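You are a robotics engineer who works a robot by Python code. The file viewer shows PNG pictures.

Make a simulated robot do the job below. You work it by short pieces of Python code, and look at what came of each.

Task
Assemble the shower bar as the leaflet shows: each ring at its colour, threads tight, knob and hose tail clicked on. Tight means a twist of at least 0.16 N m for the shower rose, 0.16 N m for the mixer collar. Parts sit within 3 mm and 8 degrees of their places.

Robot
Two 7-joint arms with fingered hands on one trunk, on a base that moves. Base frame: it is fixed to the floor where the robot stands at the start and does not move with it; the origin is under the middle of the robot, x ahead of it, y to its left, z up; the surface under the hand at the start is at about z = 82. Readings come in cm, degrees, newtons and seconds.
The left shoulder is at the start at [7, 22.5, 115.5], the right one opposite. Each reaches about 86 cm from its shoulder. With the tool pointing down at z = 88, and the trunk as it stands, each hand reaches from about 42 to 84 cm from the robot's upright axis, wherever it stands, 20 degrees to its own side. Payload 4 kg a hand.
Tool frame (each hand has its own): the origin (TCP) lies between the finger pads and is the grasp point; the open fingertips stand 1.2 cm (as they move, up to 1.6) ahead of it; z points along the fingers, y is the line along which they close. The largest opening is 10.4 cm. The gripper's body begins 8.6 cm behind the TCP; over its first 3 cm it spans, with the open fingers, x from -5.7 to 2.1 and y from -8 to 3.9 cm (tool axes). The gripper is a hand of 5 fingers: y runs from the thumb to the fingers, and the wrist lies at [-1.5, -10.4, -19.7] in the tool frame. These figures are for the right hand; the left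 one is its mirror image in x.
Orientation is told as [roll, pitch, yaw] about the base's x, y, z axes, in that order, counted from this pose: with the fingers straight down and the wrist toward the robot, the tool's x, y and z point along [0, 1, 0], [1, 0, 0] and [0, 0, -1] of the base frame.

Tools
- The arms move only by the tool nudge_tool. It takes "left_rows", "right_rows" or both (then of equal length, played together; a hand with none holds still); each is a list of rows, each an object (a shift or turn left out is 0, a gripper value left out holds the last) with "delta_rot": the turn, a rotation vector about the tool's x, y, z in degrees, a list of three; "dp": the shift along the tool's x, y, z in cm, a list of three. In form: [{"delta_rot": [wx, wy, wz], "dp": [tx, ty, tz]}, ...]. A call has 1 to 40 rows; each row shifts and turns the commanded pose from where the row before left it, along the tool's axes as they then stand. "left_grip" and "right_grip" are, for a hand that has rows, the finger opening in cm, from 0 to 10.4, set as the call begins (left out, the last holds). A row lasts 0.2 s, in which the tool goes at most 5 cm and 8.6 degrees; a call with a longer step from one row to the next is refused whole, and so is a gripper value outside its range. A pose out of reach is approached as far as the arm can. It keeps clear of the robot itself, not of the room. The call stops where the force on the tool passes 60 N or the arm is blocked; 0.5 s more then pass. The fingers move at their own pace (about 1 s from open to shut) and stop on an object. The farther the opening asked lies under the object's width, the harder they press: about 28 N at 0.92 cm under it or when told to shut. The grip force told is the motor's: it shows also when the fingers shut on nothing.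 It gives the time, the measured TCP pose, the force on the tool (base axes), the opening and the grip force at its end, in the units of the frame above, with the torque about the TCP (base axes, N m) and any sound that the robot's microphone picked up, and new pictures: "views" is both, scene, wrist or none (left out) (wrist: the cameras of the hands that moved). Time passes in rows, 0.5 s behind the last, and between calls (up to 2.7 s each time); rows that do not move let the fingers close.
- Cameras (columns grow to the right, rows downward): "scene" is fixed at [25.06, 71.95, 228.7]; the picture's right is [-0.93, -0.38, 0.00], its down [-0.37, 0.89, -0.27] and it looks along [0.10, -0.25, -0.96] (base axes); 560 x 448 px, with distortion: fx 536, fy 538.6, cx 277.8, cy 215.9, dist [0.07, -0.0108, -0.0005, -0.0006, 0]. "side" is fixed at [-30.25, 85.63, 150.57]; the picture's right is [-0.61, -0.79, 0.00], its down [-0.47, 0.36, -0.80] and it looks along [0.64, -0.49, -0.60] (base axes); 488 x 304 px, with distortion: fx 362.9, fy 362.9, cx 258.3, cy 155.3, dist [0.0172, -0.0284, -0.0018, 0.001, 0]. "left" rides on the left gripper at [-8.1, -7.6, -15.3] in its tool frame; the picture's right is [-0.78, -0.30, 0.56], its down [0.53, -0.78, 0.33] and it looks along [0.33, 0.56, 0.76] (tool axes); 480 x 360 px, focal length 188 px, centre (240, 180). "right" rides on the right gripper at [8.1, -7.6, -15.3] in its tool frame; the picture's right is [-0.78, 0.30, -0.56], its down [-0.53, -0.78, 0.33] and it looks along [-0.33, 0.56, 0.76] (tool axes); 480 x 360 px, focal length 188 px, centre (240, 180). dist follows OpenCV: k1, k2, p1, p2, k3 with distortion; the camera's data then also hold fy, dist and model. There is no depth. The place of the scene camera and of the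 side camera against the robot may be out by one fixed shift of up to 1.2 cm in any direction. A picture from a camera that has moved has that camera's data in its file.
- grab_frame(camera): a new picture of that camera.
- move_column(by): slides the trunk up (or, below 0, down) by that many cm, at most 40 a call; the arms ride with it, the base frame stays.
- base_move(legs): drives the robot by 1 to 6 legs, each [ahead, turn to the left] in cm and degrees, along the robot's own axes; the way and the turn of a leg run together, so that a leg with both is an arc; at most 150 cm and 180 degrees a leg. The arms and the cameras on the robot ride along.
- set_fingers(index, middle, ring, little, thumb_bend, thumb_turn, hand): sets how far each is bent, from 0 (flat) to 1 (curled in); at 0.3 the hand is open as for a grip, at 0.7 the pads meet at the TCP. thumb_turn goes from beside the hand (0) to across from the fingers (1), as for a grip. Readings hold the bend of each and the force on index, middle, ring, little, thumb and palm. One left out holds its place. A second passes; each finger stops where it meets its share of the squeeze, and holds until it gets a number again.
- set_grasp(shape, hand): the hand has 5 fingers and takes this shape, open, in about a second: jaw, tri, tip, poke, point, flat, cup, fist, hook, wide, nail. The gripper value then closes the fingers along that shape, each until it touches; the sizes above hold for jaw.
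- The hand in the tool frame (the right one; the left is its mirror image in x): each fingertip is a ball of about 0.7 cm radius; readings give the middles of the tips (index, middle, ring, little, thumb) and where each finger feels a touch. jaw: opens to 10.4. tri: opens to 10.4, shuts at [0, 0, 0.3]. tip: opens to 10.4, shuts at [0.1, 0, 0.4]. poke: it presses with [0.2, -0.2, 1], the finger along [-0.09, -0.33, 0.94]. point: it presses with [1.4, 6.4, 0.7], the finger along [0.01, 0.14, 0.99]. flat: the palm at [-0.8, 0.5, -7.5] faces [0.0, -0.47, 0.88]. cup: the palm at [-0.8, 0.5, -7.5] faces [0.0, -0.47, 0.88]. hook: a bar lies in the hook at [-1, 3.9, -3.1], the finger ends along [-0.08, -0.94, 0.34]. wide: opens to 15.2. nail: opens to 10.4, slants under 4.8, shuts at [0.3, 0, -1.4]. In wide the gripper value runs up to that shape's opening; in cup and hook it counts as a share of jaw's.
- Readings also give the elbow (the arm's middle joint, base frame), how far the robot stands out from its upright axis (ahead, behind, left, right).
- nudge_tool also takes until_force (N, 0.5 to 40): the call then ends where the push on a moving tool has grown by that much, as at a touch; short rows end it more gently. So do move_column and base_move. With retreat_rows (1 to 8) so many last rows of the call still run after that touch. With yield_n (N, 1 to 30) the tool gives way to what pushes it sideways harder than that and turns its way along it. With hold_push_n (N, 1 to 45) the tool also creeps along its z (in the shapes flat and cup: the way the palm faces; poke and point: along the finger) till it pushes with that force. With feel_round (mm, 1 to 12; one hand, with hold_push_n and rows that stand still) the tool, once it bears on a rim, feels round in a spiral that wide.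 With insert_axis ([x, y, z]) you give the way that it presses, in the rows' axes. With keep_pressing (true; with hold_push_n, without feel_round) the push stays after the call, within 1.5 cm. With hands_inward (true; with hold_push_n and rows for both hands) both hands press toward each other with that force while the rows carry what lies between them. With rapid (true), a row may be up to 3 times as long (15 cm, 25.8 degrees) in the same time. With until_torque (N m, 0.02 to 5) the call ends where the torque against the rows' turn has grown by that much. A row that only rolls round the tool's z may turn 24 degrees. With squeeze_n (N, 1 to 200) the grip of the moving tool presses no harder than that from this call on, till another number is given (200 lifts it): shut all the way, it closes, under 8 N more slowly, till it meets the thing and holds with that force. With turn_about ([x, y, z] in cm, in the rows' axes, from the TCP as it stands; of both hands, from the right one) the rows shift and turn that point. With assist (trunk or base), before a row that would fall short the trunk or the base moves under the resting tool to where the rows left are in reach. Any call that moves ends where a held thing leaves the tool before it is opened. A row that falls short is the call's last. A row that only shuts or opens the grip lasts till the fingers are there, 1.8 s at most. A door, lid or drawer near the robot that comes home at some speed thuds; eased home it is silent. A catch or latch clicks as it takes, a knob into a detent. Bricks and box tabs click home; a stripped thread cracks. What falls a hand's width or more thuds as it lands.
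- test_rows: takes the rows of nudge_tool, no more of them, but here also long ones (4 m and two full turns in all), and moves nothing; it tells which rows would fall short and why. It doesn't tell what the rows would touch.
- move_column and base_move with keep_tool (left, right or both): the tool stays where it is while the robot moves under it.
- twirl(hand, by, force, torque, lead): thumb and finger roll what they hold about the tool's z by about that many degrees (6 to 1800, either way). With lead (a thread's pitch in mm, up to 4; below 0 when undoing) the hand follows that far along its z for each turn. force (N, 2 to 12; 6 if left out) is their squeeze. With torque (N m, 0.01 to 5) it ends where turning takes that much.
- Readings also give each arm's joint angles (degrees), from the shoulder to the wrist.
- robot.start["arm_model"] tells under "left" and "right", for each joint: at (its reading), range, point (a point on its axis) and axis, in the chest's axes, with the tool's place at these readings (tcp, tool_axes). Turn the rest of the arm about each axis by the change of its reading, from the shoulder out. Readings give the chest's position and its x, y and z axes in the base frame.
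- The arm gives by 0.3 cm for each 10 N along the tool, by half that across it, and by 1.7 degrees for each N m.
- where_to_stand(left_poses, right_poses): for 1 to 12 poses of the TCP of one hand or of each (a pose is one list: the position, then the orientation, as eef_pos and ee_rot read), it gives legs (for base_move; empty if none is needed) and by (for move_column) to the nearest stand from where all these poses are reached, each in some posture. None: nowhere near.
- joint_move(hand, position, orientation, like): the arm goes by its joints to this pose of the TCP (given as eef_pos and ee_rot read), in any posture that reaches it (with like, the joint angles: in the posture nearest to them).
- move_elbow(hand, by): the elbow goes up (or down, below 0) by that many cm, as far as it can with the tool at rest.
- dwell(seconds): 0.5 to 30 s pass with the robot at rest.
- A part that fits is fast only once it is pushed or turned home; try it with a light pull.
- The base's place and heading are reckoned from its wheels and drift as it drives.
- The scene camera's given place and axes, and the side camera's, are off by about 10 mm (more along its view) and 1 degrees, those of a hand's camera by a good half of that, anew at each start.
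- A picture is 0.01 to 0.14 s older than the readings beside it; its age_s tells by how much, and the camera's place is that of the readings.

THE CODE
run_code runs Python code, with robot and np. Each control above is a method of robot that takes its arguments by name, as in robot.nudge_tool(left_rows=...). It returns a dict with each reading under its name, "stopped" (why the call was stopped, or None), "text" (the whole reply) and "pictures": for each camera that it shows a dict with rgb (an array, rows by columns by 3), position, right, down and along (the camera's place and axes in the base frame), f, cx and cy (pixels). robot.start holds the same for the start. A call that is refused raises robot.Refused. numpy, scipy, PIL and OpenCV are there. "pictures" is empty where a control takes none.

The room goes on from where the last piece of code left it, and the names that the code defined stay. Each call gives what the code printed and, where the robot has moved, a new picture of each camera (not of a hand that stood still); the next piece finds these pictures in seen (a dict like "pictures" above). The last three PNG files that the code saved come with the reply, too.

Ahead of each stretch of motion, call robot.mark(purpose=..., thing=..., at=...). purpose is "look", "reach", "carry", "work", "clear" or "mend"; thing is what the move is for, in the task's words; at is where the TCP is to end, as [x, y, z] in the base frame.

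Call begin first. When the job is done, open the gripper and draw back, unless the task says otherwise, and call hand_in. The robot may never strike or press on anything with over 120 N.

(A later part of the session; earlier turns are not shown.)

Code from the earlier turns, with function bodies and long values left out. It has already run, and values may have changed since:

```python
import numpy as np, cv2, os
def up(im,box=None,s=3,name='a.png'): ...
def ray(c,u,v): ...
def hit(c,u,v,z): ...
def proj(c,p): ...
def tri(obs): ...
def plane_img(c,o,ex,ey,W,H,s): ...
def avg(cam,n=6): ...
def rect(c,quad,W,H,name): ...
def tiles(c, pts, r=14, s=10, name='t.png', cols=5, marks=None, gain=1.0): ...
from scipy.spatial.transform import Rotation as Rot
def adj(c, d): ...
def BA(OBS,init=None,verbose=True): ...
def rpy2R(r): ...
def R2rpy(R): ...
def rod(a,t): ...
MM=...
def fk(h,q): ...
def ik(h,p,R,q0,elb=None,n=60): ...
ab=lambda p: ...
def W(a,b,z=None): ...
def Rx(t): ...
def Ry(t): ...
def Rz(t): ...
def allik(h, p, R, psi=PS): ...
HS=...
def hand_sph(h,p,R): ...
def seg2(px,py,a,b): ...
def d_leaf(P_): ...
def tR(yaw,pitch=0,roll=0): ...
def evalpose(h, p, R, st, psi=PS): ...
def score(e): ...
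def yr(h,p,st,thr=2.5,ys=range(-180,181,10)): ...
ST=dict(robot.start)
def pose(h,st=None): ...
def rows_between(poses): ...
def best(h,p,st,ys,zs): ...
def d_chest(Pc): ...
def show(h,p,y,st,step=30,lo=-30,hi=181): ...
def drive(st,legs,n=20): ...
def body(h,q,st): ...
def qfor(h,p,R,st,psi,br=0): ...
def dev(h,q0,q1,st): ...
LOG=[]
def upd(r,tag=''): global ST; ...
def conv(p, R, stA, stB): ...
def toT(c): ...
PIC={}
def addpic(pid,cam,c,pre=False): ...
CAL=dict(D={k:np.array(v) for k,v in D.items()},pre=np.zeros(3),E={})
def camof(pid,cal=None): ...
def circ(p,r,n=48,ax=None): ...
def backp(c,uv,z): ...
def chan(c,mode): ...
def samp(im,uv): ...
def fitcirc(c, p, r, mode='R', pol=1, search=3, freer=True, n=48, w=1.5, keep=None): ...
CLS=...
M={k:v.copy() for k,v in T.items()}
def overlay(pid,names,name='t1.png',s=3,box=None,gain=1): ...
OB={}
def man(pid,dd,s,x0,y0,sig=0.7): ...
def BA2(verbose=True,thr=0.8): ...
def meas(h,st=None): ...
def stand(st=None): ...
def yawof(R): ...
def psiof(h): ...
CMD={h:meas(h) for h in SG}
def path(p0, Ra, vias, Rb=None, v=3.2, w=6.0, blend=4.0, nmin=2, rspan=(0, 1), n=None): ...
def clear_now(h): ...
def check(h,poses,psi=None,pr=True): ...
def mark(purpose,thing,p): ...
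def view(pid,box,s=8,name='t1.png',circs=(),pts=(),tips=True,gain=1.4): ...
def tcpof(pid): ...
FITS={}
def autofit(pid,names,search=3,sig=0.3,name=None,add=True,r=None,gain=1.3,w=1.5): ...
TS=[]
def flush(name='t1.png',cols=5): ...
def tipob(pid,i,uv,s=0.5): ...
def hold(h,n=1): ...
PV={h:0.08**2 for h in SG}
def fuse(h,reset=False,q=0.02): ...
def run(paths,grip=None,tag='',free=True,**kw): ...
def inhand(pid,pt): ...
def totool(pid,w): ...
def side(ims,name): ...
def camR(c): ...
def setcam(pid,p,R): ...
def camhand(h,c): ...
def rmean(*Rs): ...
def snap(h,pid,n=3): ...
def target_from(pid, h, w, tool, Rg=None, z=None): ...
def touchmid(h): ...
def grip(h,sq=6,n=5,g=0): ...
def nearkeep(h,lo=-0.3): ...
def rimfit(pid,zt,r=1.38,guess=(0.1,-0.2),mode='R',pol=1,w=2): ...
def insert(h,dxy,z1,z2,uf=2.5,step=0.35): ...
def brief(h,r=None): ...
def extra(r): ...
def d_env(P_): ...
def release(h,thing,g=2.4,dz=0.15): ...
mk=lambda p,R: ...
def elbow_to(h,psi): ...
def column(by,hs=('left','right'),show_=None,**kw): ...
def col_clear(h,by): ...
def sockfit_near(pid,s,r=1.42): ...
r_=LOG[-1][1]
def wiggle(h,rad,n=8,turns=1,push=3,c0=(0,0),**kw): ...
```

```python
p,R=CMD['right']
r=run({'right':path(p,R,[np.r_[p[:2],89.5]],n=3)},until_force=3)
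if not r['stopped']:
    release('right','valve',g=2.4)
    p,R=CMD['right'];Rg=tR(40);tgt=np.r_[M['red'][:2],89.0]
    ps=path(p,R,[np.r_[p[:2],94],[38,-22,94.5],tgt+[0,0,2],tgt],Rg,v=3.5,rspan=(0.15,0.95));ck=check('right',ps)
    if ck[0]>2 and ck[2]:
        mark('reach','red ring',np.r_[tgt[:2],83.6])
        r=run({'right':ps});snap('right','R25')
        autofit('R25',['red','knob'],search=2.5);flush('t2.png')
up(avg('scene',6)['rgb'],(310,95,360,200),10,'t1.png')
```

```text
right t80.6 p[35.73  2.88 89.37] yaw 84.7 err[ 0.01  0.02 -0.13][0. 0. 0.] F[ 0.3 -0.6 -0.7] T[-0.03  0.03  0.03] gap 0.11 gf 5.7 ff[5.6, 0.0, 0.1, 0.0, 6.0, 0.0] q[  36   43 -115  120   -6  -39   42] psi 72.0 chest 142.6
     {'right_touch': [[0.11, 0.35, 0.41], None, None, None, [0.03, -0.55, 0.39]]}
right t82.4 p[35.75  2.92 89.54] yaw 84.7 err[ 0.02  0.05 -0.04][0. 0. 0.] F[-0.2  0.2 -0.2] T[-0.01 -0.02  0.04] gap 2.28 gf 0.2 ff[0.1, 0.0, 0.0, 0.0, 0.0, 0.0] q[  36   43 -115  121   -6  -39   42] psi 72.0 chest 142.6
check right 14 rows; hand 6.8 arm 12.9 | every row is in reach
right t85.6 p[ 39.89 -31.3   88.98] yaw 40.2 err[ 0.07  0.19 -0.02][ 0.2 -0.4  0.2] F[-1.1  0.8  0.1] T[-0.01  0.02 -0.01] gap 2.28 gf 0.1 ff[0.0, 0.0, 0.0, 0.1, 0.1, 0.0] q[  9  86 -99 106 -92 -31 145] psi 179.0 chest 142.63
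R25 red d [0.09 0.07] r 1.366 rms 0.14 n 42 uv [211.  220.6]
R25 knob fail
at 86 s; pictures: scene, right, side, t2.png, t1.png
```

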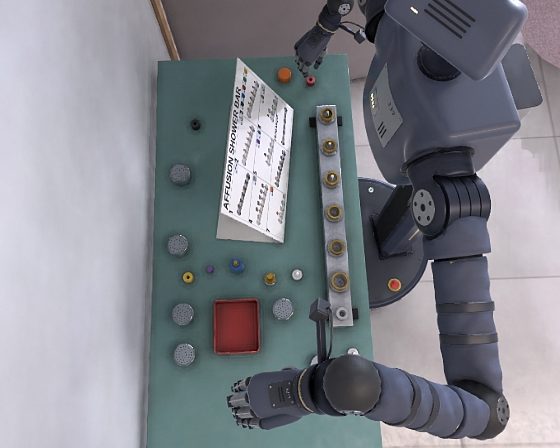

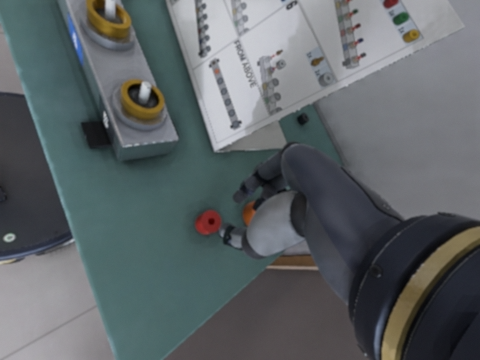

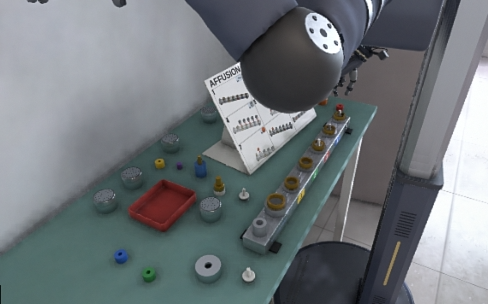

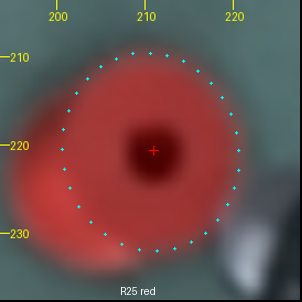

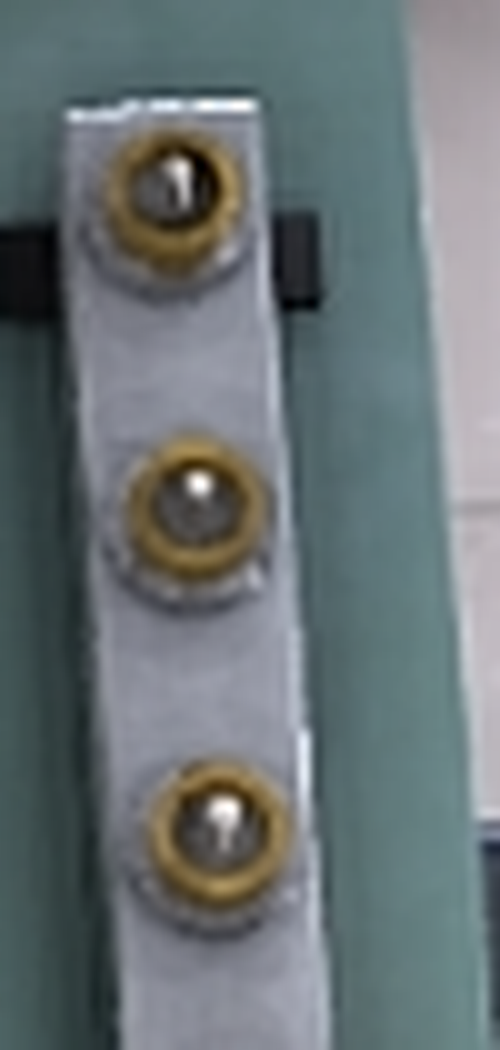

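```python
def track(h,poses,q=None,st=None,sub=3,wts=None):
    st=st or stand();q=np.array(ST[h+'_joint angles'] if q is None else q,float);Rc=Rz(np.radians(st[2]));c=np.array([st[0],st[1],st[3]]);out=[q.copy()];Wi=np.diag(np.ones(7) if wts is None else wts)
    for (p0,Ra),(p1,Rb) in zip(poses[:-1],poses[1:]):
        rv=Rot.from_matrix(Rb@Ra.T).as_rotvec()
        for s in range(1,sub+1):
            p=Rc.T@(p0+(p1-p0)*s/sub-c);R=Rc.T@Rot.from_rotvec(rv*s/sub).as_matrix()@Ra
            for it in range(2):
                pp,RR,pts,axs=fk(h,q);e=np.r_[p-pp,20*Rot.from_matrix(R@RR.T).as_rotvec()];J=np.r_[np.cross(axs,pp-pts).T,20*axs.T]
                q=q+np.degrees(Wi@J.T@np.linalg.solve(J@Wi@J.T+0.05*np.eye(6),e))
        out.append(q.copy())
    return np.array(out)
qprev=LOG[-2][1]['right_joint angles'];print(qprev,track('right',ps,qprev)[-1].round(),ST['right_joint angles'])
def check(h,poses,psi=None,pr=True,q=None,st=None):
    st=st or stand();Q=track(h,poses,q,st);hs=[];as_=[];ss=[]
    for qq in Q:
        Pw,r_,Pc,p=body(h,qq,st);d=d_env(Pw)-r_;hs.append(d[:len(HS)].min());as_.append(d[len(HS):].min());ss.append((d_chest(Pc)-r_).min())
    mg=np.minimum(Q-MM[h]['rng'][:,0],MM[h]['rng'][:,1]-Q).min(0)
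    t=robot.test_rows(**{h+'_rows':rows_between(poses)})['text'].split('\n')[0] if q is None else 'not tested'
    if pr: print('check',h,len(poses)-1,'rows; hand',round(min(hs),1),'arm',round(min(as_),1),'self',round(min(ss),1),'end q',Q[-1].round().astype(int),'margin',mg.round().astype(int),'|',t)
    return min(hs),min(as_),'fall short' not in t,Q[-1]
CMD['left']=meas('left');PV['left']=0.08**2
p,R=CMD['left'];Rg=tR(-10);tgt=np.r_[M['d5'][:2],89.5]
psL=path(p,R,[[40,54,115],tgt+[0,0,8],tgt],Rg,v=4,blend=10);ck=check('left',psL)
g=np.r_[M['s4'][:2],91.8];ps2=path(tgt,Rg,[tgt+[0,0,5],g+[0,0,3],g],tR(-55));ck2=check('left',ps2,q=ck[3])
g2=np.r_[M['d4'][:2],88];ps3=path(g,tR(-55),[g+[0,0,3],g2+[0,0,6],g2],tR(-35));ck3=check('left',ps3,q=ck2[3])
g3=np.r_[M['s5'][:2],91.8];ps4=path(g2,tR(-35),[g2+[0,0,6],g3+[0,0,3],g3],tR(-45));ck4=check('left',ps4,q=ck3[3])
```

```text
[36.2, 42.9, -114.9, 120.9, -5.9, -39.1, 41.6] [  15.   86. -104.  107.  -91.  -31.  145.] [9.0, 86.0, -98.7, 106.3, -91.5, -31.2, 145.1]
check left 16 rows; hand 28.8 arm 41.0 self 5.2 end q [-32   2  48 106  60 -70 -72] margin [ 32  25  90  11  82   7 100] | every row is in reach
check left 16 rows; hand 11.7 arm 27.3 self -2.8 end q [-48 -22  -4 125  20 -69 -85] margin [ 16   0  98  10 103  38  87] | not tested
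check left 11 rows; hand 6.9 arm 24.3 self -3.8 end q [-22 -15  21 111  31 -74 -75] margin [ 17   0 126  13 133  32  87] | not tested
check left 9 rows; hand 6.9 arm 24.3 self -2.7 end q [-44 -19  14 127  34 -74 -85] margin [ 22   4 126  12 130  32  87] | not tested
at 86 s; pictures: scene, side
```

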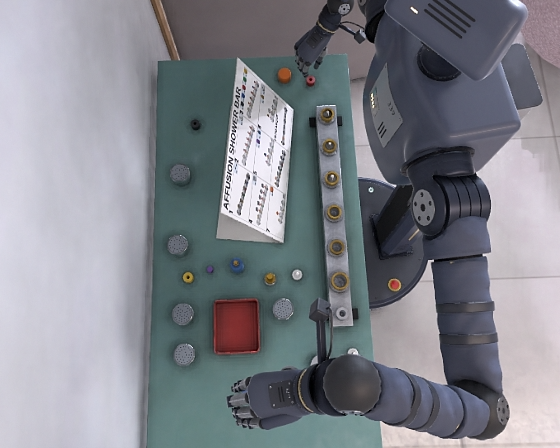

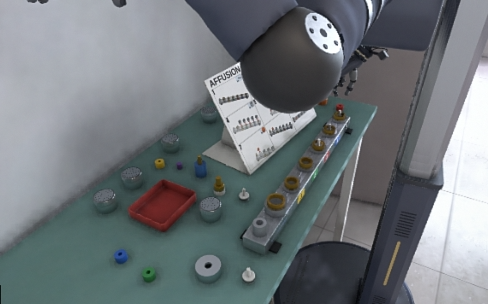

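```python
seq=psL[::2]+[psL[-1]]+ps2[2::2]+[ps2[-1]]+ps3[2::2]+[ps3[-1]]+ps4[2::2]+[ps4[-1]]
print(len(seq),robot.test_rows(left_rows=rows_between(seq))['text'].split('\n')[0])
mark('reach','valve',np.r_[tgt[:2],85.2])
r=upd(robot.set_grasp(shape='tip',hand='left'));print(r['left_fingertips'])
r=run({'left':psL},grip=2.6);print(r['left_fingertips'])
snap('left','L4')
autofit('L4',['d5','collar','inlet'],search=4);flush('t2.png')
view('L4',(205,160,305,260),11,'t1.png',[(M['d5'],1.41),(M['V5'],0.42)])
```

```text
30 every row is in reach
[[-0.06, 5.83, 0.34], [0.88, -0.26, -4.47], [2.45, -0.72, -5.31], [3.69, -0.92, -5.6], [-0.04, -5.94, 0.2]]
left t90.3 p[32.12 50.45 89.66] yaw -9.8 err[-0.06 -0.14  0.16][0.1 0.1 0.2] F[-0.3  0.9 -0.6] T[ 0.   -0.01 -0.04] gap 2.49 gf 0.0 ff[0.0, 0.0, 0.1, 0.0, 0.0, 0.0] q[-42  12  37 106  66 -56 -64] psi 62.0 chest 142.6
[[0.01, 1.91, 0.43], [0.85, -0.33, -4.7], [2.53, -0.7, -5.59], [3.56, -0.72, -6.29], [-0.03, -2.11, 0.3]]
L4 d5 d [-0.07 -0.  ] r 1.424 rms 0.14 n 44 uv [272.1 226.3]
L4 collar d [0.15 0.07] r 2.871 rms 0.13 n 16 uv [221.6 187.7]
L4 inlet d [-0.06 -0.06] r 0.843 rms 0.02 n 48 uv [310.7 127.2]
at 90 s; pictures: scene, left, side, t2.png, t1.png
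```

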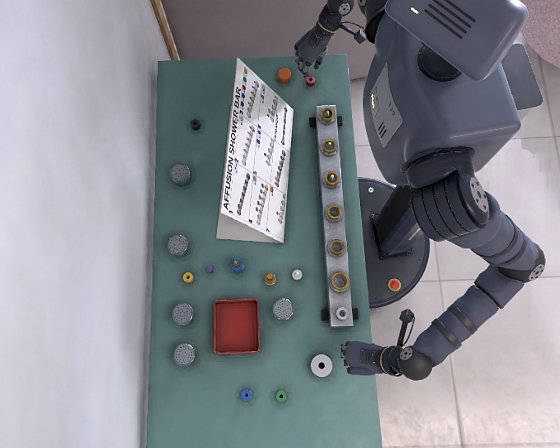

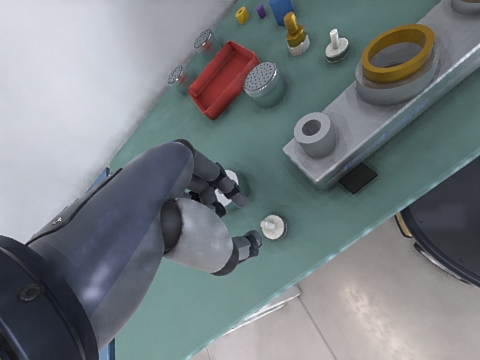

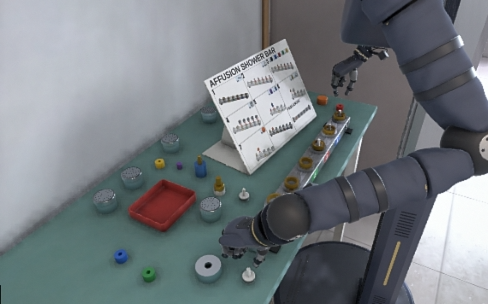

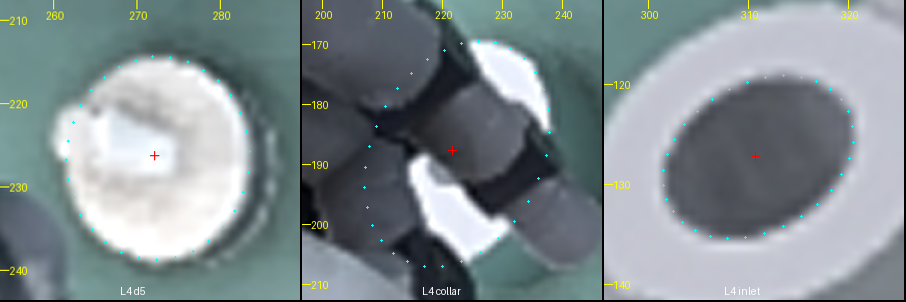

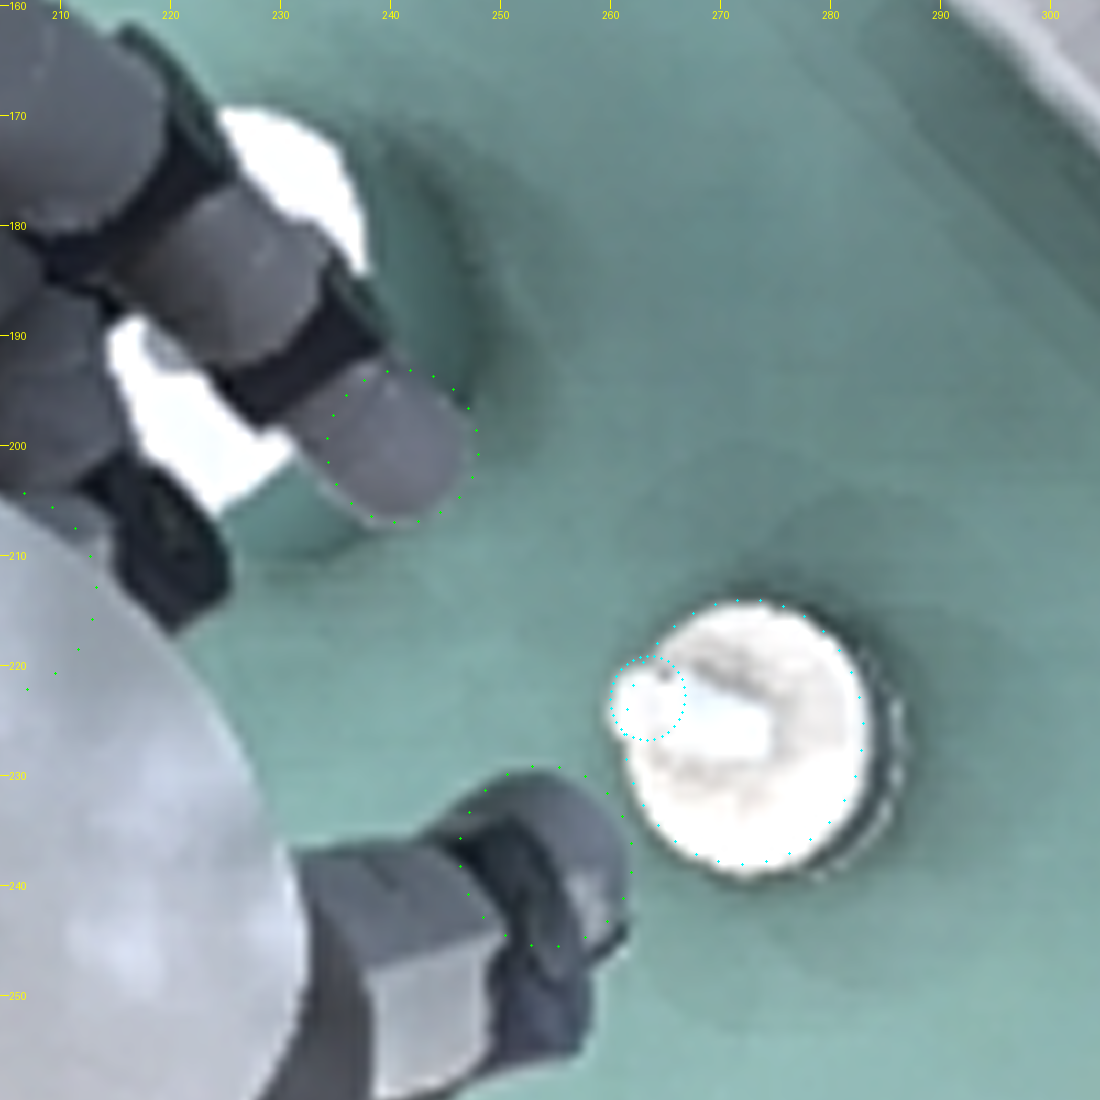

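```python
OB.pop(('L4','collar'));tipob('L4',0,(240.9,200.7),0.7);tipob('L4',4,(254,237.6),0.8)
CLS['mixo']=(1.76,'R',-1);CLS['inh']=(0.84,'dark',1)
autofit('L4',['mix','d4'],search=2);autofit('L3',['d5','collar','inlet'],search=2);flush('t2.png')
SD=BA2(thr=1.5)
for k in ['d5','s4','s5','mix','inlet','collar']: print(k,M[k].round(2),SD[k].round(2))
def approach(h,pid,k,tool,g,new,thing,n=4,Rg=None):
    pv=backp(camof(pid),OB[(pid,k)][0],M[k][2])[0];tgt=target_from(pid,h,pv,tool,Rg)
    mark('reach',thing,tgt)
    r=run({h:path(*CMD[h],[tgt],Rg,n=n)},grip=g)
    snap(h,new);autofit(new,[k],search=1.5);flush('t1.png');e=totool(new,FITS[(new,k)]['p']);print('in tool',e.round(2),ST[h+'_fingertips']);return e
e=approach('left','L4','d5',[-0.06,-0.12,1.75],1.9,'L5','valve',n=5)
```

```text
L4 mix d [ 0.1  -0.25] r 1.852 rms 0.16 n 48 uv [394.4  48. ]
L4 d4 d [ 0.19 -0.16] r 1.438 rms 0.27 n 37 uv [335.9  46.7]
L3 d5 d [ 0.1  -0.05] r 1.405 rms 0.14 n 48 uv [406.1 338.4]
L3 collar d [ 0.1  -0.06] r 2.84 rms 0.15 n 46 uv [370.  294.4]
L3 inlet d [ 0.1  -0.05] r 0.829 rms 0.14 n 48 uv [468.4 325.7]
cost 124.3 n 328
scene [ 1.14  0.02 -2.93  0.99 -0.43 -0.65] [0.55 0.48 0.2  0.17 0.2  0.08]
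side [ 0.85  0.4  -1.46  0.33 -1.05 -0.61] [0.34 0.35 0.28 0.18 0.18 0.17]
left [-0.5   0.05  0.99 -0.22  0.08  0.05] [0.06 0.06 0.11 0.11 0.1  0.08]
right [ 0.29  0.36 -0.54  0.12  0.79 -0.7 ] [0.05 0.04 0.06 0.07 0.12 0.07]
pre [0.32 0.09 0.93]
bad [('R1', 'V1', [0.9, -1.5]), ('R1', 'barFR', [1.9, -0.3])]
d5 [32.14 50.56 83.39] [0.07 0.08 0.09]
s4 [35.32 12.61 88.14] [0.05 0.05 0.06]
s5 [35.17 22.63 88.14] [0.05 0.07 0.06]
mix [35.03 32.1  89.39] [0.06 0.07 0.1 ]
inlet [34.9  40.64 89.21] [0.06 0.07 0.1 ]
collar [40.72 53.43 84.61] [0.08 0.08 0.22]
left t91.5 p[32.28 50.63 85.05] yaw -9.8 err[ 0.05  0.05 -0.17][ 0.  -0.1  0. ] F[-0.4 -0.6  0.5] T[ 0.01 -0.04 -0.05] gap 1.84 gf 0.0 ff[0.0, 0.0, 0.1, 0.0, 0.0, 0.0] q[-39  12  34  97  68 -52 -70] psi 63.0 chest 142.65
L5 d5 d [-0.08 -0.02] r 1.429 rms 0.16 n 33 uv [255.2 220.6]
in tool [-0.12 -0.18  1.71] [[0.01, 1.64, 0.4], [0.85, -0.33, -4.7], [2.42, -0.72, -5.49], [3.56, -0.72, -6.29], [-0.04, -1.85, 0.29]]
at 92 s; pictures: scene, left, side, t2.png, t1.png
```

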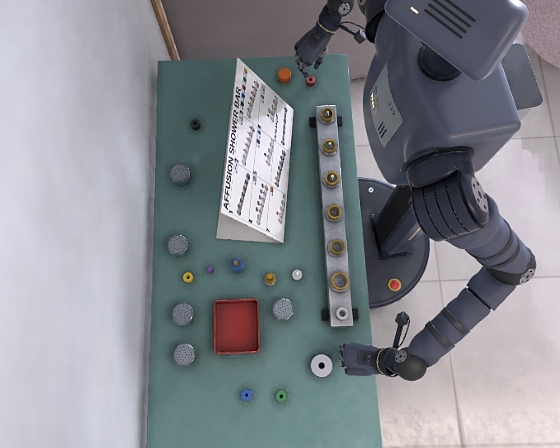

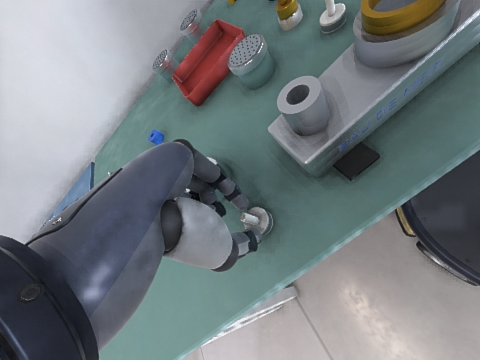

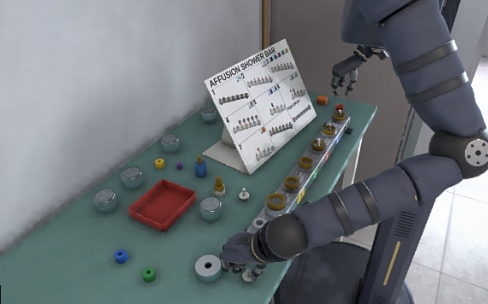

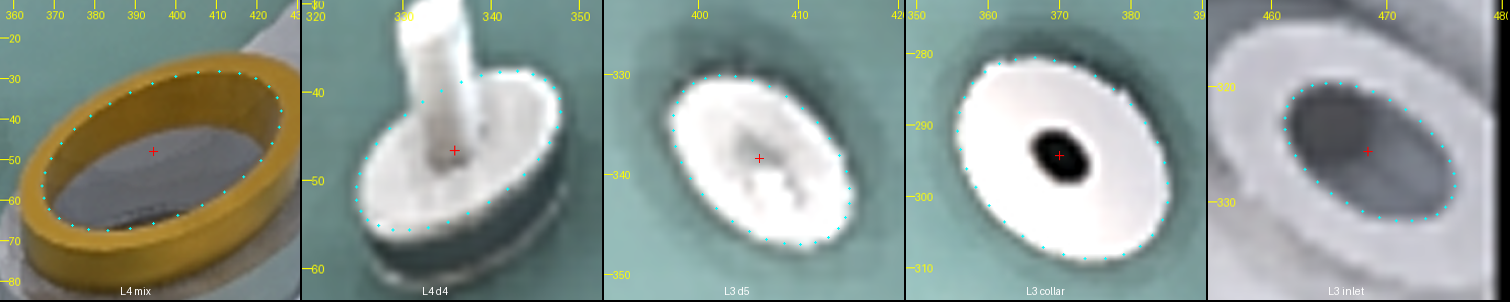

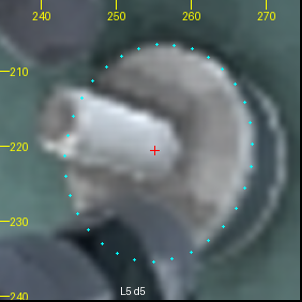

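```python
CLS['mixo']=(1.84,'R',-1)
autofit('L5',['inlet'],search=2);TS.clear()
r=grip('left');tm=touchmid('left');print(tm,r['left_fingertips'])
if tm is not None:
    p,R=CMD['left'];Rg=tR(-55);tgt=np.r_[M['s4'][:2],91.7]-Rg@np.array([tm[0],tm[1]-0.05,0])
    ps=path(p,R,[np.r_[p[:2],95],tgt+[0,0,3.3],tgt],Rg,v=3.3,rspan=(0.15,0.92));ck=check('left',ps)
    if ck[0]>2 and ck[2]:
        mark('carry','valve',tgt-[0,0,2.2])
        r=run({'left':ps});snap('left','L6');print(r['left_fingertips'])
        autofit('L6',['s5','s3','s2'],search=2.5);flush('t2.png')
        view('L6',(235,195,290,250),13,'t1.png',[(M['s4'],1.4),(M['s4'],1.93)],tips=False,gain=1.1)
```

```text
L5 inlet d [-0.06  0.02] r 0.84 rms 0.15 n 48 uv [297.   94.1]
left t93.7 p[32.25 50.64 85.08] yaw -9.8 err[-0.    0.04 -0.06][0.  0.1 0. ] F[ 0.2 -0.7  0.4] T[-0.01  0.02  0.06] gap 0.41 gf 6.2 ff[5.8, 0.0, 0.1, 0.0, 5.9, 0.0] q[-39  12  34  97  68 -52 -70] psi 63.0 chest 142.65
     {'left_touch': [[-0.09, 0.48, 0.32], None, None, None, [-0.19, -0.33, 0.28]]}
[-0.14   0.075  0.3  ] [[-0.17, 0.85, 0.35], [0.83, -0.25, -5.79], [2.49, -0.66, -6.53], [3.73, -0.61, -6.99], [-0.12, -0.82, 0.28]]
check left 17 rows; hand 11.5 arm 27.2 self 2.6 end q [-45  -4 -14 125  21 -62 -66] margin [ 15  19 108  10  96  48 102] | every row is in reach
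left t97.6 p[35.08 12.58 91.89] yaw -55.1 err[-0.34 -0.13  0.19][-0.3  0.  -0.1] F[ 0.1 -0.   0.2] T[ 0.03 -0.03  0.02] gap 0.41 gf 5.9 ff[5.9, 0.0, 0.1, 0.1, 6.0, 0.0] q[-39  14 -25 125  19 -56 -45] psi -19.0 chest 142.62
     {'left_touch': [[-0.11, 0.53, 0.37], None, None, None, [-0.08, -0.34, 0.22]]}
[[-0.17, 0.85, 0.35], [0.92, -0.21, -5.73], [2.48, -0.36, -6.6], [3.66, -0.48, -7.0], [-0.12, -0.82, 0.28]]
L6 s5 d [-0.02 -0.02] r 1.444 rms 0.15 n 48 uv [244.8 329. ]
L6 s3 d [-0.01 -0.04] r 1.433 rms 0.16 n 43 uv [274.6 140.8]
L6 s2 d [-0.21  0.45] r 1.383 rms 0.3 n 27 uv [285.8  79. ]
at 98 s; pictures: scene, left, side, t2.png, t1.png
```

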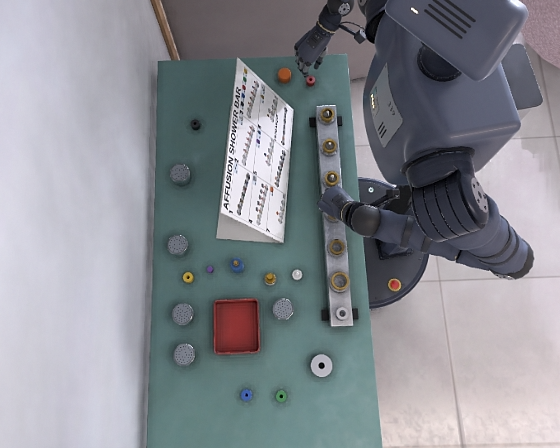

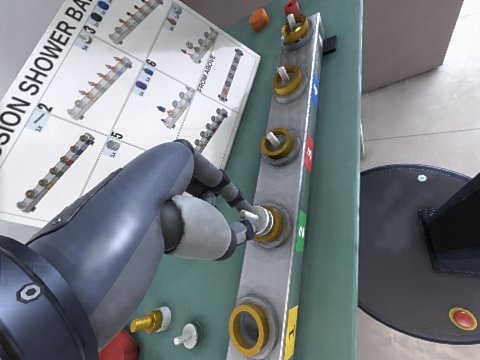

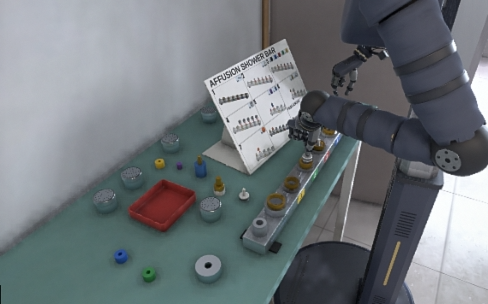

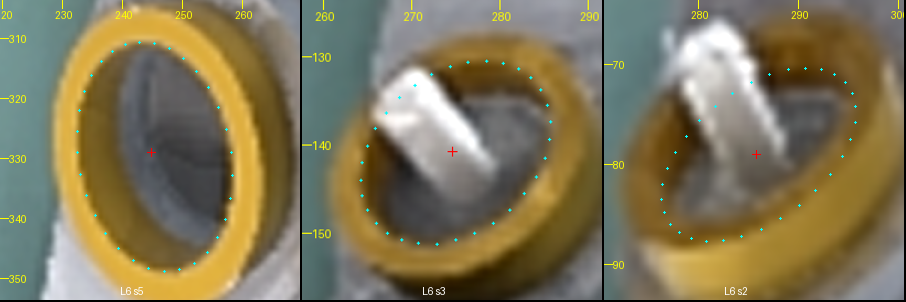

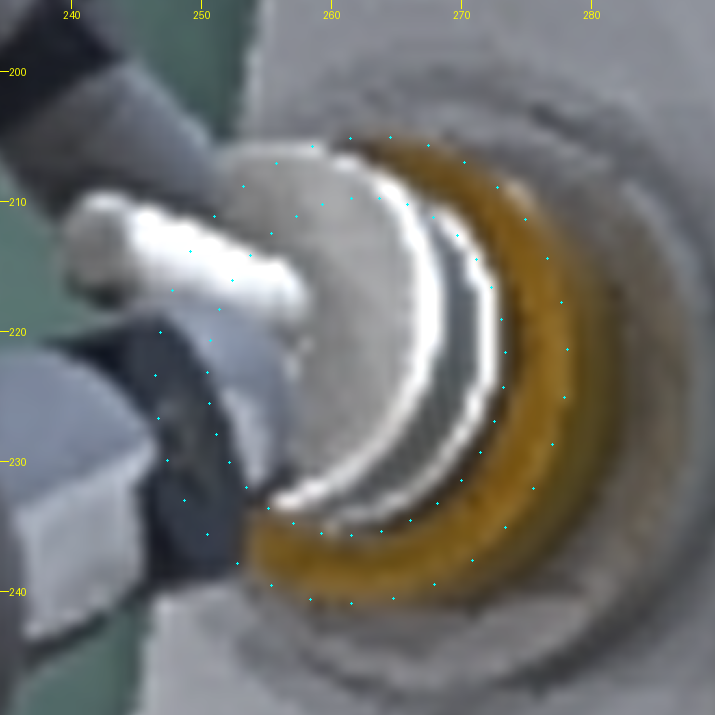

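```python
OB.pop(('L6','s2'));autofit('L6',['d4'],search=2);TS.clear();SD=BA2(verbose=False)
print(tcpof('L6')[0].round(2),CMD['left'][0].round(2),CAL['E']['L6'].round(2))
print('L5 top',totool('L5',backp(camof('L5'),OB[('L5','d5')][0],M['d5'][2])[0]).round(2))
for zt in (2.7,2.85,3.0): print(zt,'L5 rim',rimfit('L5',zt,1.41,guess=(-0.12,-0.15),w=1.2)[0].round(2),'L6 rim',rimfit('L6',zt,1.41,guess=(-0.12,-0.1),w=1.2)[0].round(2))
f=fitcirc(camof('L6'),inhand('L6',[-0.12,0,1.72]),1.42,'R',1,search=1,freer=False,w=1.2,keep=lambda uv,nr:(nr[:,0]>-0.1));print('L6 top',totool('L6',f['p']).round(2),f['n'])
f=fitcirc(camof('L6'),M['s4'],1.44,'yel',-1,search=0,freer=False,keep=lambda uv,nr:(nr[:,0]>0.1)&(nr[:,1]>-0.2));print('arc',totool('L6',f['p']).round(2),f['n'],'map',totool('L6',M['s4']).round(2))
```

```text
L6 d4 d [-0.04 -0.03] r 1.4 rms 0.15 n 42 uv [188.7 335.5]
[35.19 12.64 91.79] [35.17 12.61 91.84] [ 0.01  0.01 -0.01  0.01 -0.    0.  ]
L5 top [-0.09 -0.16  1.76]
2.7 L5 rim [-0.14 -0.19  2.7 ] L6 rim [-0.21 -0.09  2.7 ]
2.85 L5 rim [-0.09 -0.14  2.85] L6 rim [-0.16 -0.04  2.85]
3.0 L5 rim [-0.04 -0.09  3.  ] L6 rim [-0.11  0.01  3.  ]
L6 top [-0.19 -0.06  1.72] 24
arc [0.08 0.06 3.66] 12 map [0.09 0.08 3.66]
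at 98 s; pictures: none, as the robot has not moved
```

```python
def valve_off(pid,s,zt=2.83,guess=(-0.15,-0.05)):
    h=PIC[pid]['cam'];v,fl=rimfit(pid,zt,1.41,guess=guess,w=1.2);so=totool(pid,M[s]);print(pid,'tcp',tcpof(pid)[0].round(2),'cmd',CMD[h][0].round(2),'socket',so.round(2),'valve',v.round(2),fl['n'],'d',(so-v)[:2].round(2));return (so-v)[:2]
p,R=CMD['left'];tgt=p+R@np.array([0.25,0.115,0.45])
r=run({'left':path(p,R,[tgt],n=2)});snap('left','L7')
autofit('L7',['s5','s3','d4'],search=1.5);TS.clear();SD=BA2(verbose=False);d=valve_off('L7','s4')
view('L7',(235,195,290,250),13,'t1.png',[(M['s4'],1.44),(M['s4'],1.93)],tips=False,gain=1.1)
```

```text
left t98.3 p[35.47 12.57 91.38] yaw -55.1 err[ 0.03 -0.1  -0.01][-0.1  0.  -0. ] F[ 0.   0.5 -1.2] T[ 0.03  0.03 -0.02] gap 0.41 gf 5.6 ff[5.9, 0.0, 0.0, 0.0, 5.8, 0.0] q[-39  14 -25 124  20 -55 -45] psi -17.0 chest 142.62
     {'left_touch': [[-0.06, 0.49, 0.42], None, None, None, [-0.08, -0.27, 0.32]]}
L7 s5 d [0.04 0.  ] r 1.449 rms 0.14 n 48 uv [244.5 332.5]
L7 s3 d [ 0.05 -0.06] r 1.436 rms 0.15 n 42 uv [275.1 138.7]
L7 d4 d [ 0.01 -0.04] r 1.414 rms 0.28 n 42 uv [187.5 337.8]
L7 tcp [35.49 12.6  91.32] cmd [35.45 12.62 91.39] socket [-0.13 -0.12  3.17] valve [-0.17 -0.04  2.83] 20 d [ 0.04 -0.08]
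at 98 s; pictures: scene, left, side, t1.png
```

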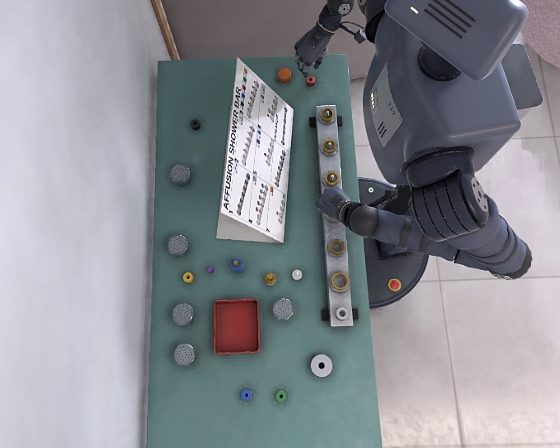

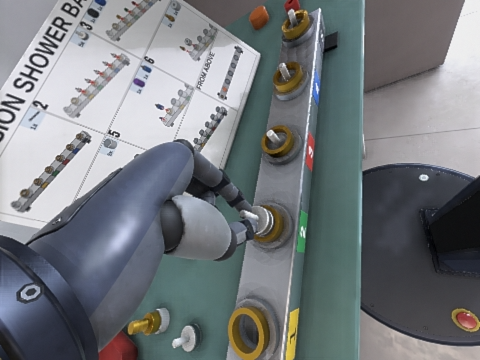

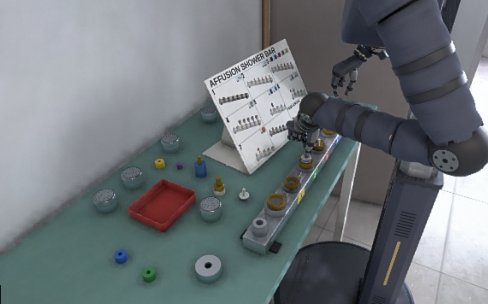

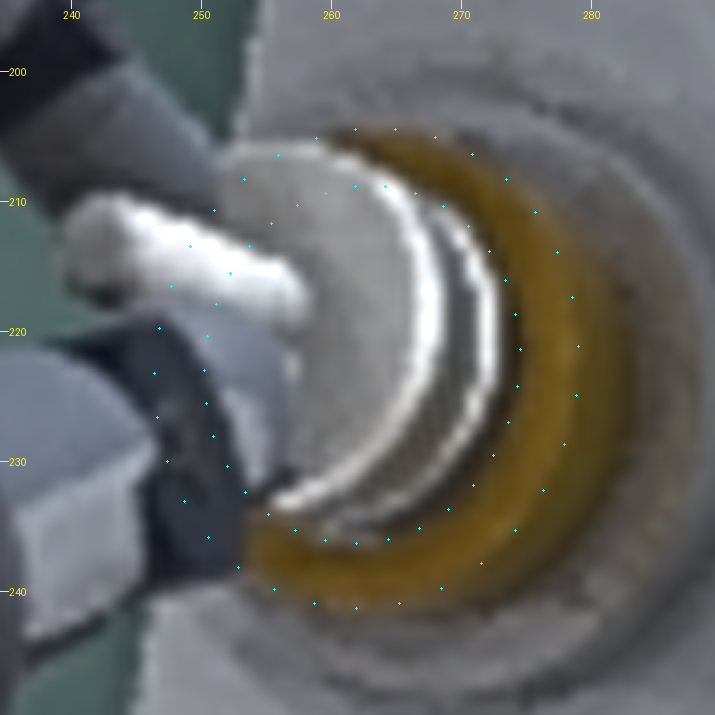

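```python
r=insert('left',d*0.9,91.25,89.55,uf=3,step=0.3)
snap('left','L8')
view('L8',(225,190,290,250),12,'t1.png',[(M['s4'],1.44),(M['s4'],1.93)],tips=False,gain=1.1)
```

```text
left t100.3 p[35.55 12.69 89.66] yaw -55.1 err[ 0.1  -0.01  0.11][ 0.   0.1 -0. ] F[ 0.1 -0.8  0. ] T[-0.04 -0.01  0.02] gap 0.42 gf 5.9 ff[5.8, 0.1, 0.0, 0.2, 5.8, 0.0] q[-38  14 -25 121  21 -52 -46] psi -17.0 chest 142.62
     {'left_touch': [[-0.11, 0.57, 0.42], None, None, None, [-0.04, -0.31, 0.27]]}
at 100 s; pictures: scene, left, side, t1.png
```

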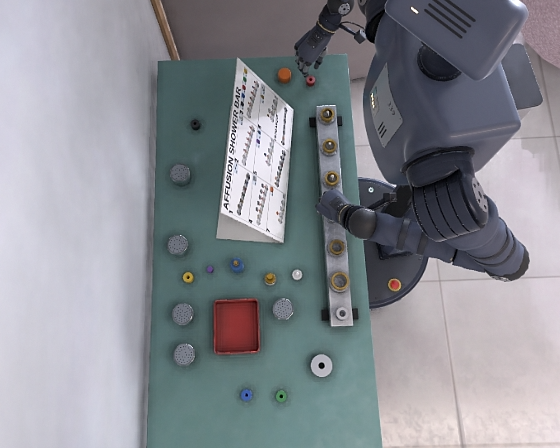

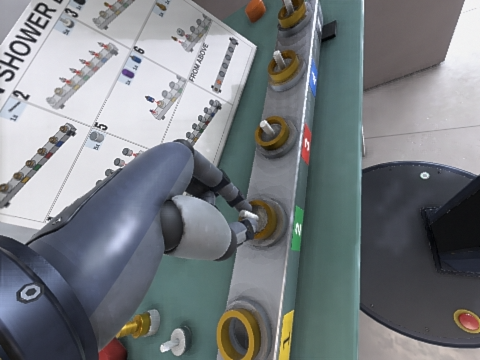

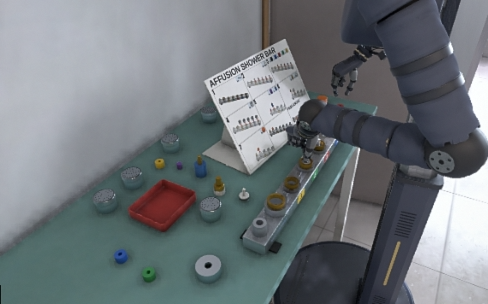

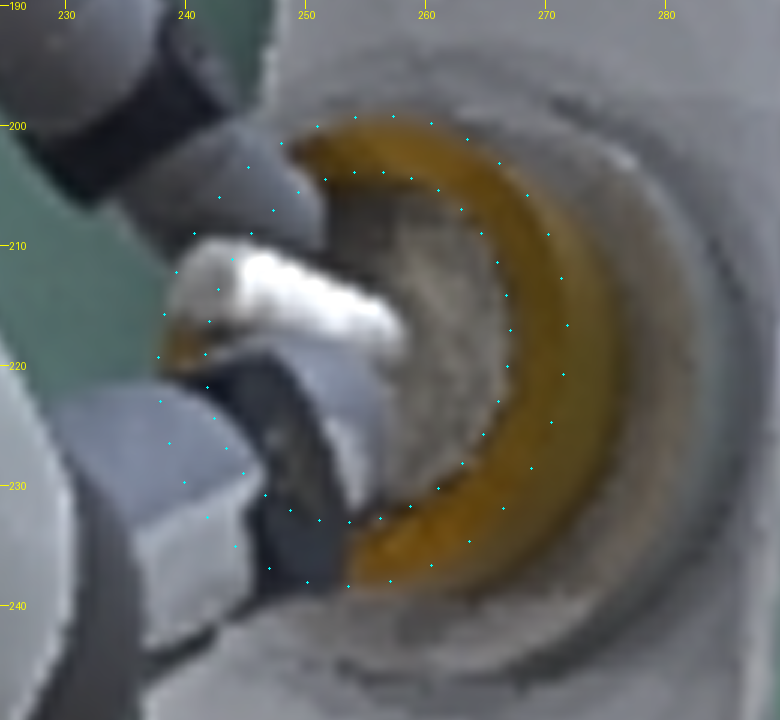

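```python
release('left','valve')
p,R=CMD['left'];Rg=tR(-35);tgt=np.r_[M['d4'][:2],M['d4'][2]+1.75]-Rg@np.array([-0.08,-0.08,0])
ps=path(p,R,[np.r_[p[:2],93.5],np.r_[tgt[:2],93],tgt],Rg,v=3.0,rspan=(0.15,0.8));ck=check('left',ps)
if ck[0]>2 and ck[2]:
    mark('reach','valve',tgt)
    r=run({'left':ps},grip=2.2);snap('left','L9');autofit('L9',['d4'],search=2.5);flush('t1.png');e=totool('L9',FITS[('L9','d4')]['p']);print(e.round(2))
```

```text
left t102.0 p[35.54 12.78 89.74] yaw -55.1 err[0.07 0.08 0.  ][ 0.  0. -0.] F[ 0.2 -0.5  0.1] T[-0.01  0.   -0.04] gap 2.31 gf 0.1 ff[0.1, 0.0, 0.0, 0.0, 0.0, 0.0] q[-38  14 -25 121  21 -52 -46] psi -17.0 chest 142.62
check left 12 rows; hand 6.0 arm 23.0 self 7.5 end q [-25  19  -7 105  40 -48 -45] margin [ 28  37 122  16 124  55 126] | every row is in reach
left t104.9 p[46.4  29.09 85.03] yaw -35.3 err[ 0.09 -0.02 -0.07][ 0.2  0.1 -0.3] F[ 0.2  0.5 -0.7] T[-0.04 -0.01  0.01] gap 2.21 gf 0.0 ff[0.1, 0.1, 0.0, 0.0, 0.1, 0.0] q[-24  18  -7 105  40 -49 -45] psi 32.0 chest 142.63
L9 d4 d [-0.06  0.02] r 1.398 rms 0.3 n 33 uv [255.4 220.8]
[-0.12 -0.22  1.72]
at 105 s; pictures: scene, left, side, t1.png
```

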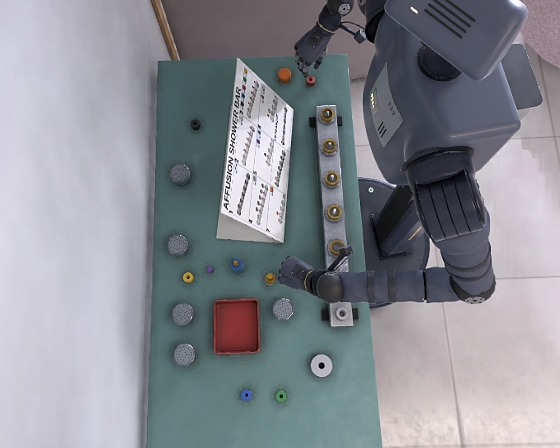

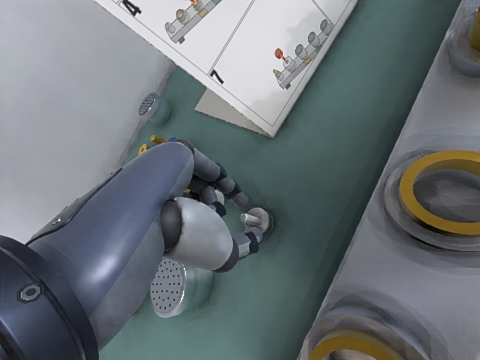

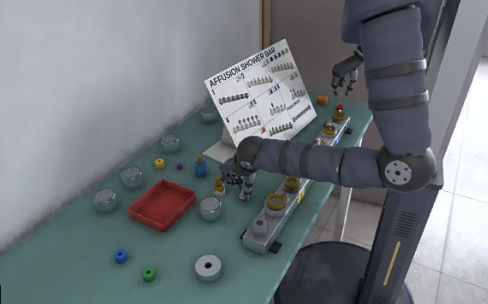

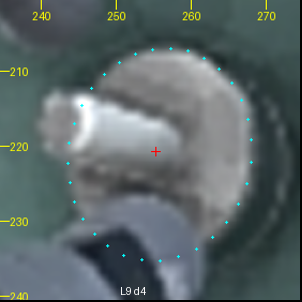

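```python
def grip(h,sq=6,n=5,g=0,d=(0,0)):
    ST.pop(h+'_touch',None);p,R=CMD[h];q=p+R@np.array([d[0],d[1],0])
    return run({h:[(p,R)]+[(q,R)]*n},grip=g,squeeze_n=sq)
r=grip('left',d=(0,-0.15));tm=touchmid('left');print(tm,r['left_fingertips'])
if tm is not None:
    p,R=CMD['left'];Rg=tR(-45);tgt=np.r_[M['s5'][:2],91.45]-Rg@np.array([tm[0]-0.03,tm[1]-0.08,0])
    ps=path(p,R,[np.r_[p[:2],94],tgt+[0,0,2.6],tgt],Rg,v=2.6,rspan=(0.15,0.9),blend=3);ck=check('left',ps)
    if ck[0]>2 and ck[2]:
        mark('carry','valve',tgt-[0,0,1.9])
        r=run({'left':ps});snap('left','L10');print(r['left_fingertips'])
        autofit('L10',['s4','mix'],search=2.5);flush('t2.png');SD=BA2(verbose=False);d=valve_off('L10','s5')
        view('L10',(235,195,290,250),13,'t1.png',[(M['s5'],1.44),(M['s5'],1.93)],tips=False,gain=1.1)
```

```text
left t106.4 p[46.26 29.15 85.16] yaw -35.3 err[ 0.02 -0.03  0.09][ 0.1  0.1 -0.1] F[-0.1  0.5  0.8] T[-0.02 -0.01 -0.01] gap 0.08 gf 3.7 ff[6.0, 0.0, 0.0, 0.0, 6.1, 0.0] q[-25  19  -7 105  40 -48 -45] psi 32.0 chest 142.63
     {'left_touch': [[-0.2, 0.19, 0.48], None, None, None, [-0.16, -0.51, 0.32]]}
[-0.18 -0.16  0.4 ] [[-0.08, 0.61, 0.55], [0.81, -0.48, -5.09], [2.5, -0.77, -5.93], [3.61, -0.78, -6.47], [-0.06, -1.13, 0.29]]
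check left 11 rows; hand 6.1 arm 23.1 self 9.2 end q [-45  21 -10 126  33 -50 -45] margin [ 21  42 137  14 124  54 127] | every row is in reach
left t109.0 p[35.51 22.62 91.49] yaw -45.2 err[0.04 0.01 0.04][-0.2  0.1 -0.2] F[-0.8  0.5 -0.1] T[0.03 0.01 0.01] gap 0.2 gf 3.1 ff[3.3, 0.0, 0.0, 0.1, 3.3, 0.1] q[-45  21 -10 126  34 -50 -46] psi 31.0 chest 142.69
     {'left_touch': [[-0.2, 0.21, 0.43], None, None, None, [-0.25, -0.62, 0.27]]}
[[-0.13, 0.73, 0.43], [0.85, -0.39, -5.42], [2.51, -0.59, -6.1], [3.58, -0.61, -6.63], [0.01, -1.25, 0.31]]
L10 s4 d [ 0.06 -0.06] r 1.434 rms 0.17 n 42 uv [289.9 138.4]
L10 mix d [0.1 0. ] r 1.814 rms 0.14 n 48 uv [225.2 319.8]
L10 tcp [35.44 22.62 91.4 ] cmd [35.49 22.61 91.47] socket [-0.19 -0.21  3.26] valve [-0.23 -0.22  2.83] 16 d [0.04 0.  ]
at 109 s; pictures: scene, left, side, t2.png, t1.png
```

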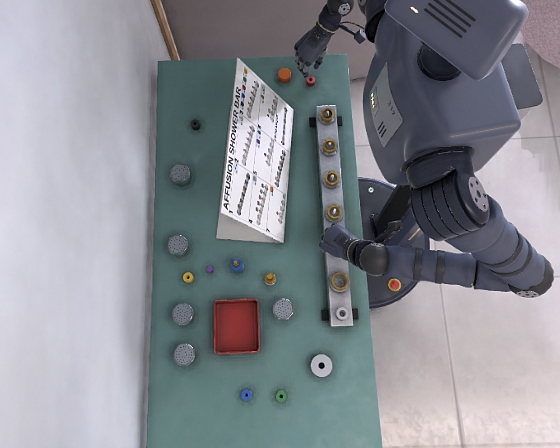

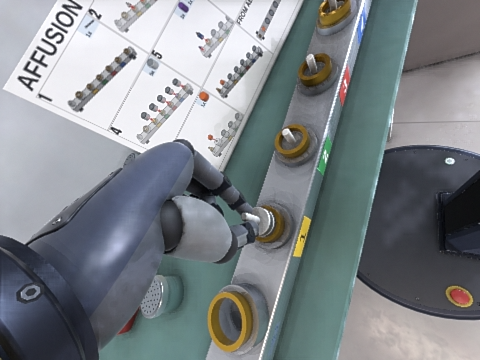

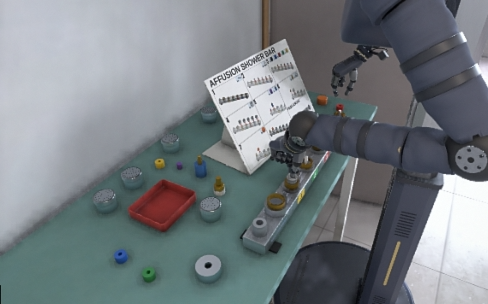

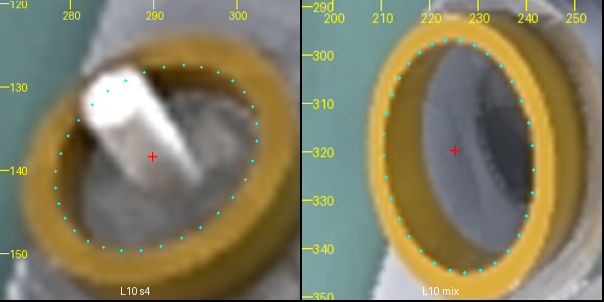

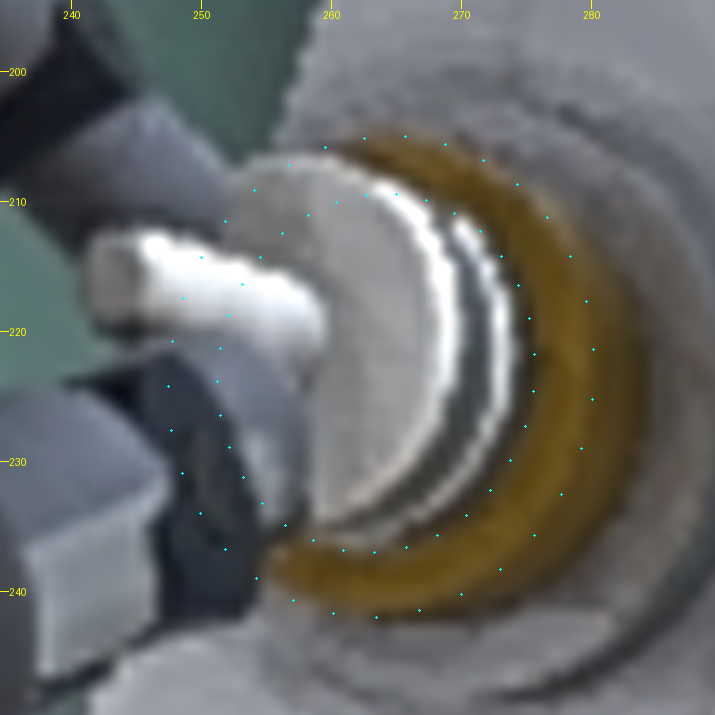

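```python
r=insert('left',d*0.9,91.3,89.6,uf=2.5,step=0.3)
snap('left','L11')
view('L11',(225,190,290,250),12,'t1.png',[(M['s5'],1.44),(M['s5'],1.93)],tips=False,gain=1.1)
```

```text
left t110.9 p[35.47 22.77 89.52] yaw -45.2 err[-0.05  0.13 -0.08][-0.1  0.  -0.1] F[ 0.  -0.7 -0.6] T[0.   0.01 0.04] gap 0.2 gf 2.8 ff[3.2, 0.0, 0.0, 0.1, 3.4, 0.0] q[-44  21 -11 123  35 -47 -47] psi 32.0 chest 142.69
     {'left_touch': [[-0.22, 0.15, 0.33], None, None, None, [-0.19, -0.59, 0.31]]}
at 111 s; pictures: scene, left, side, t1.png
```

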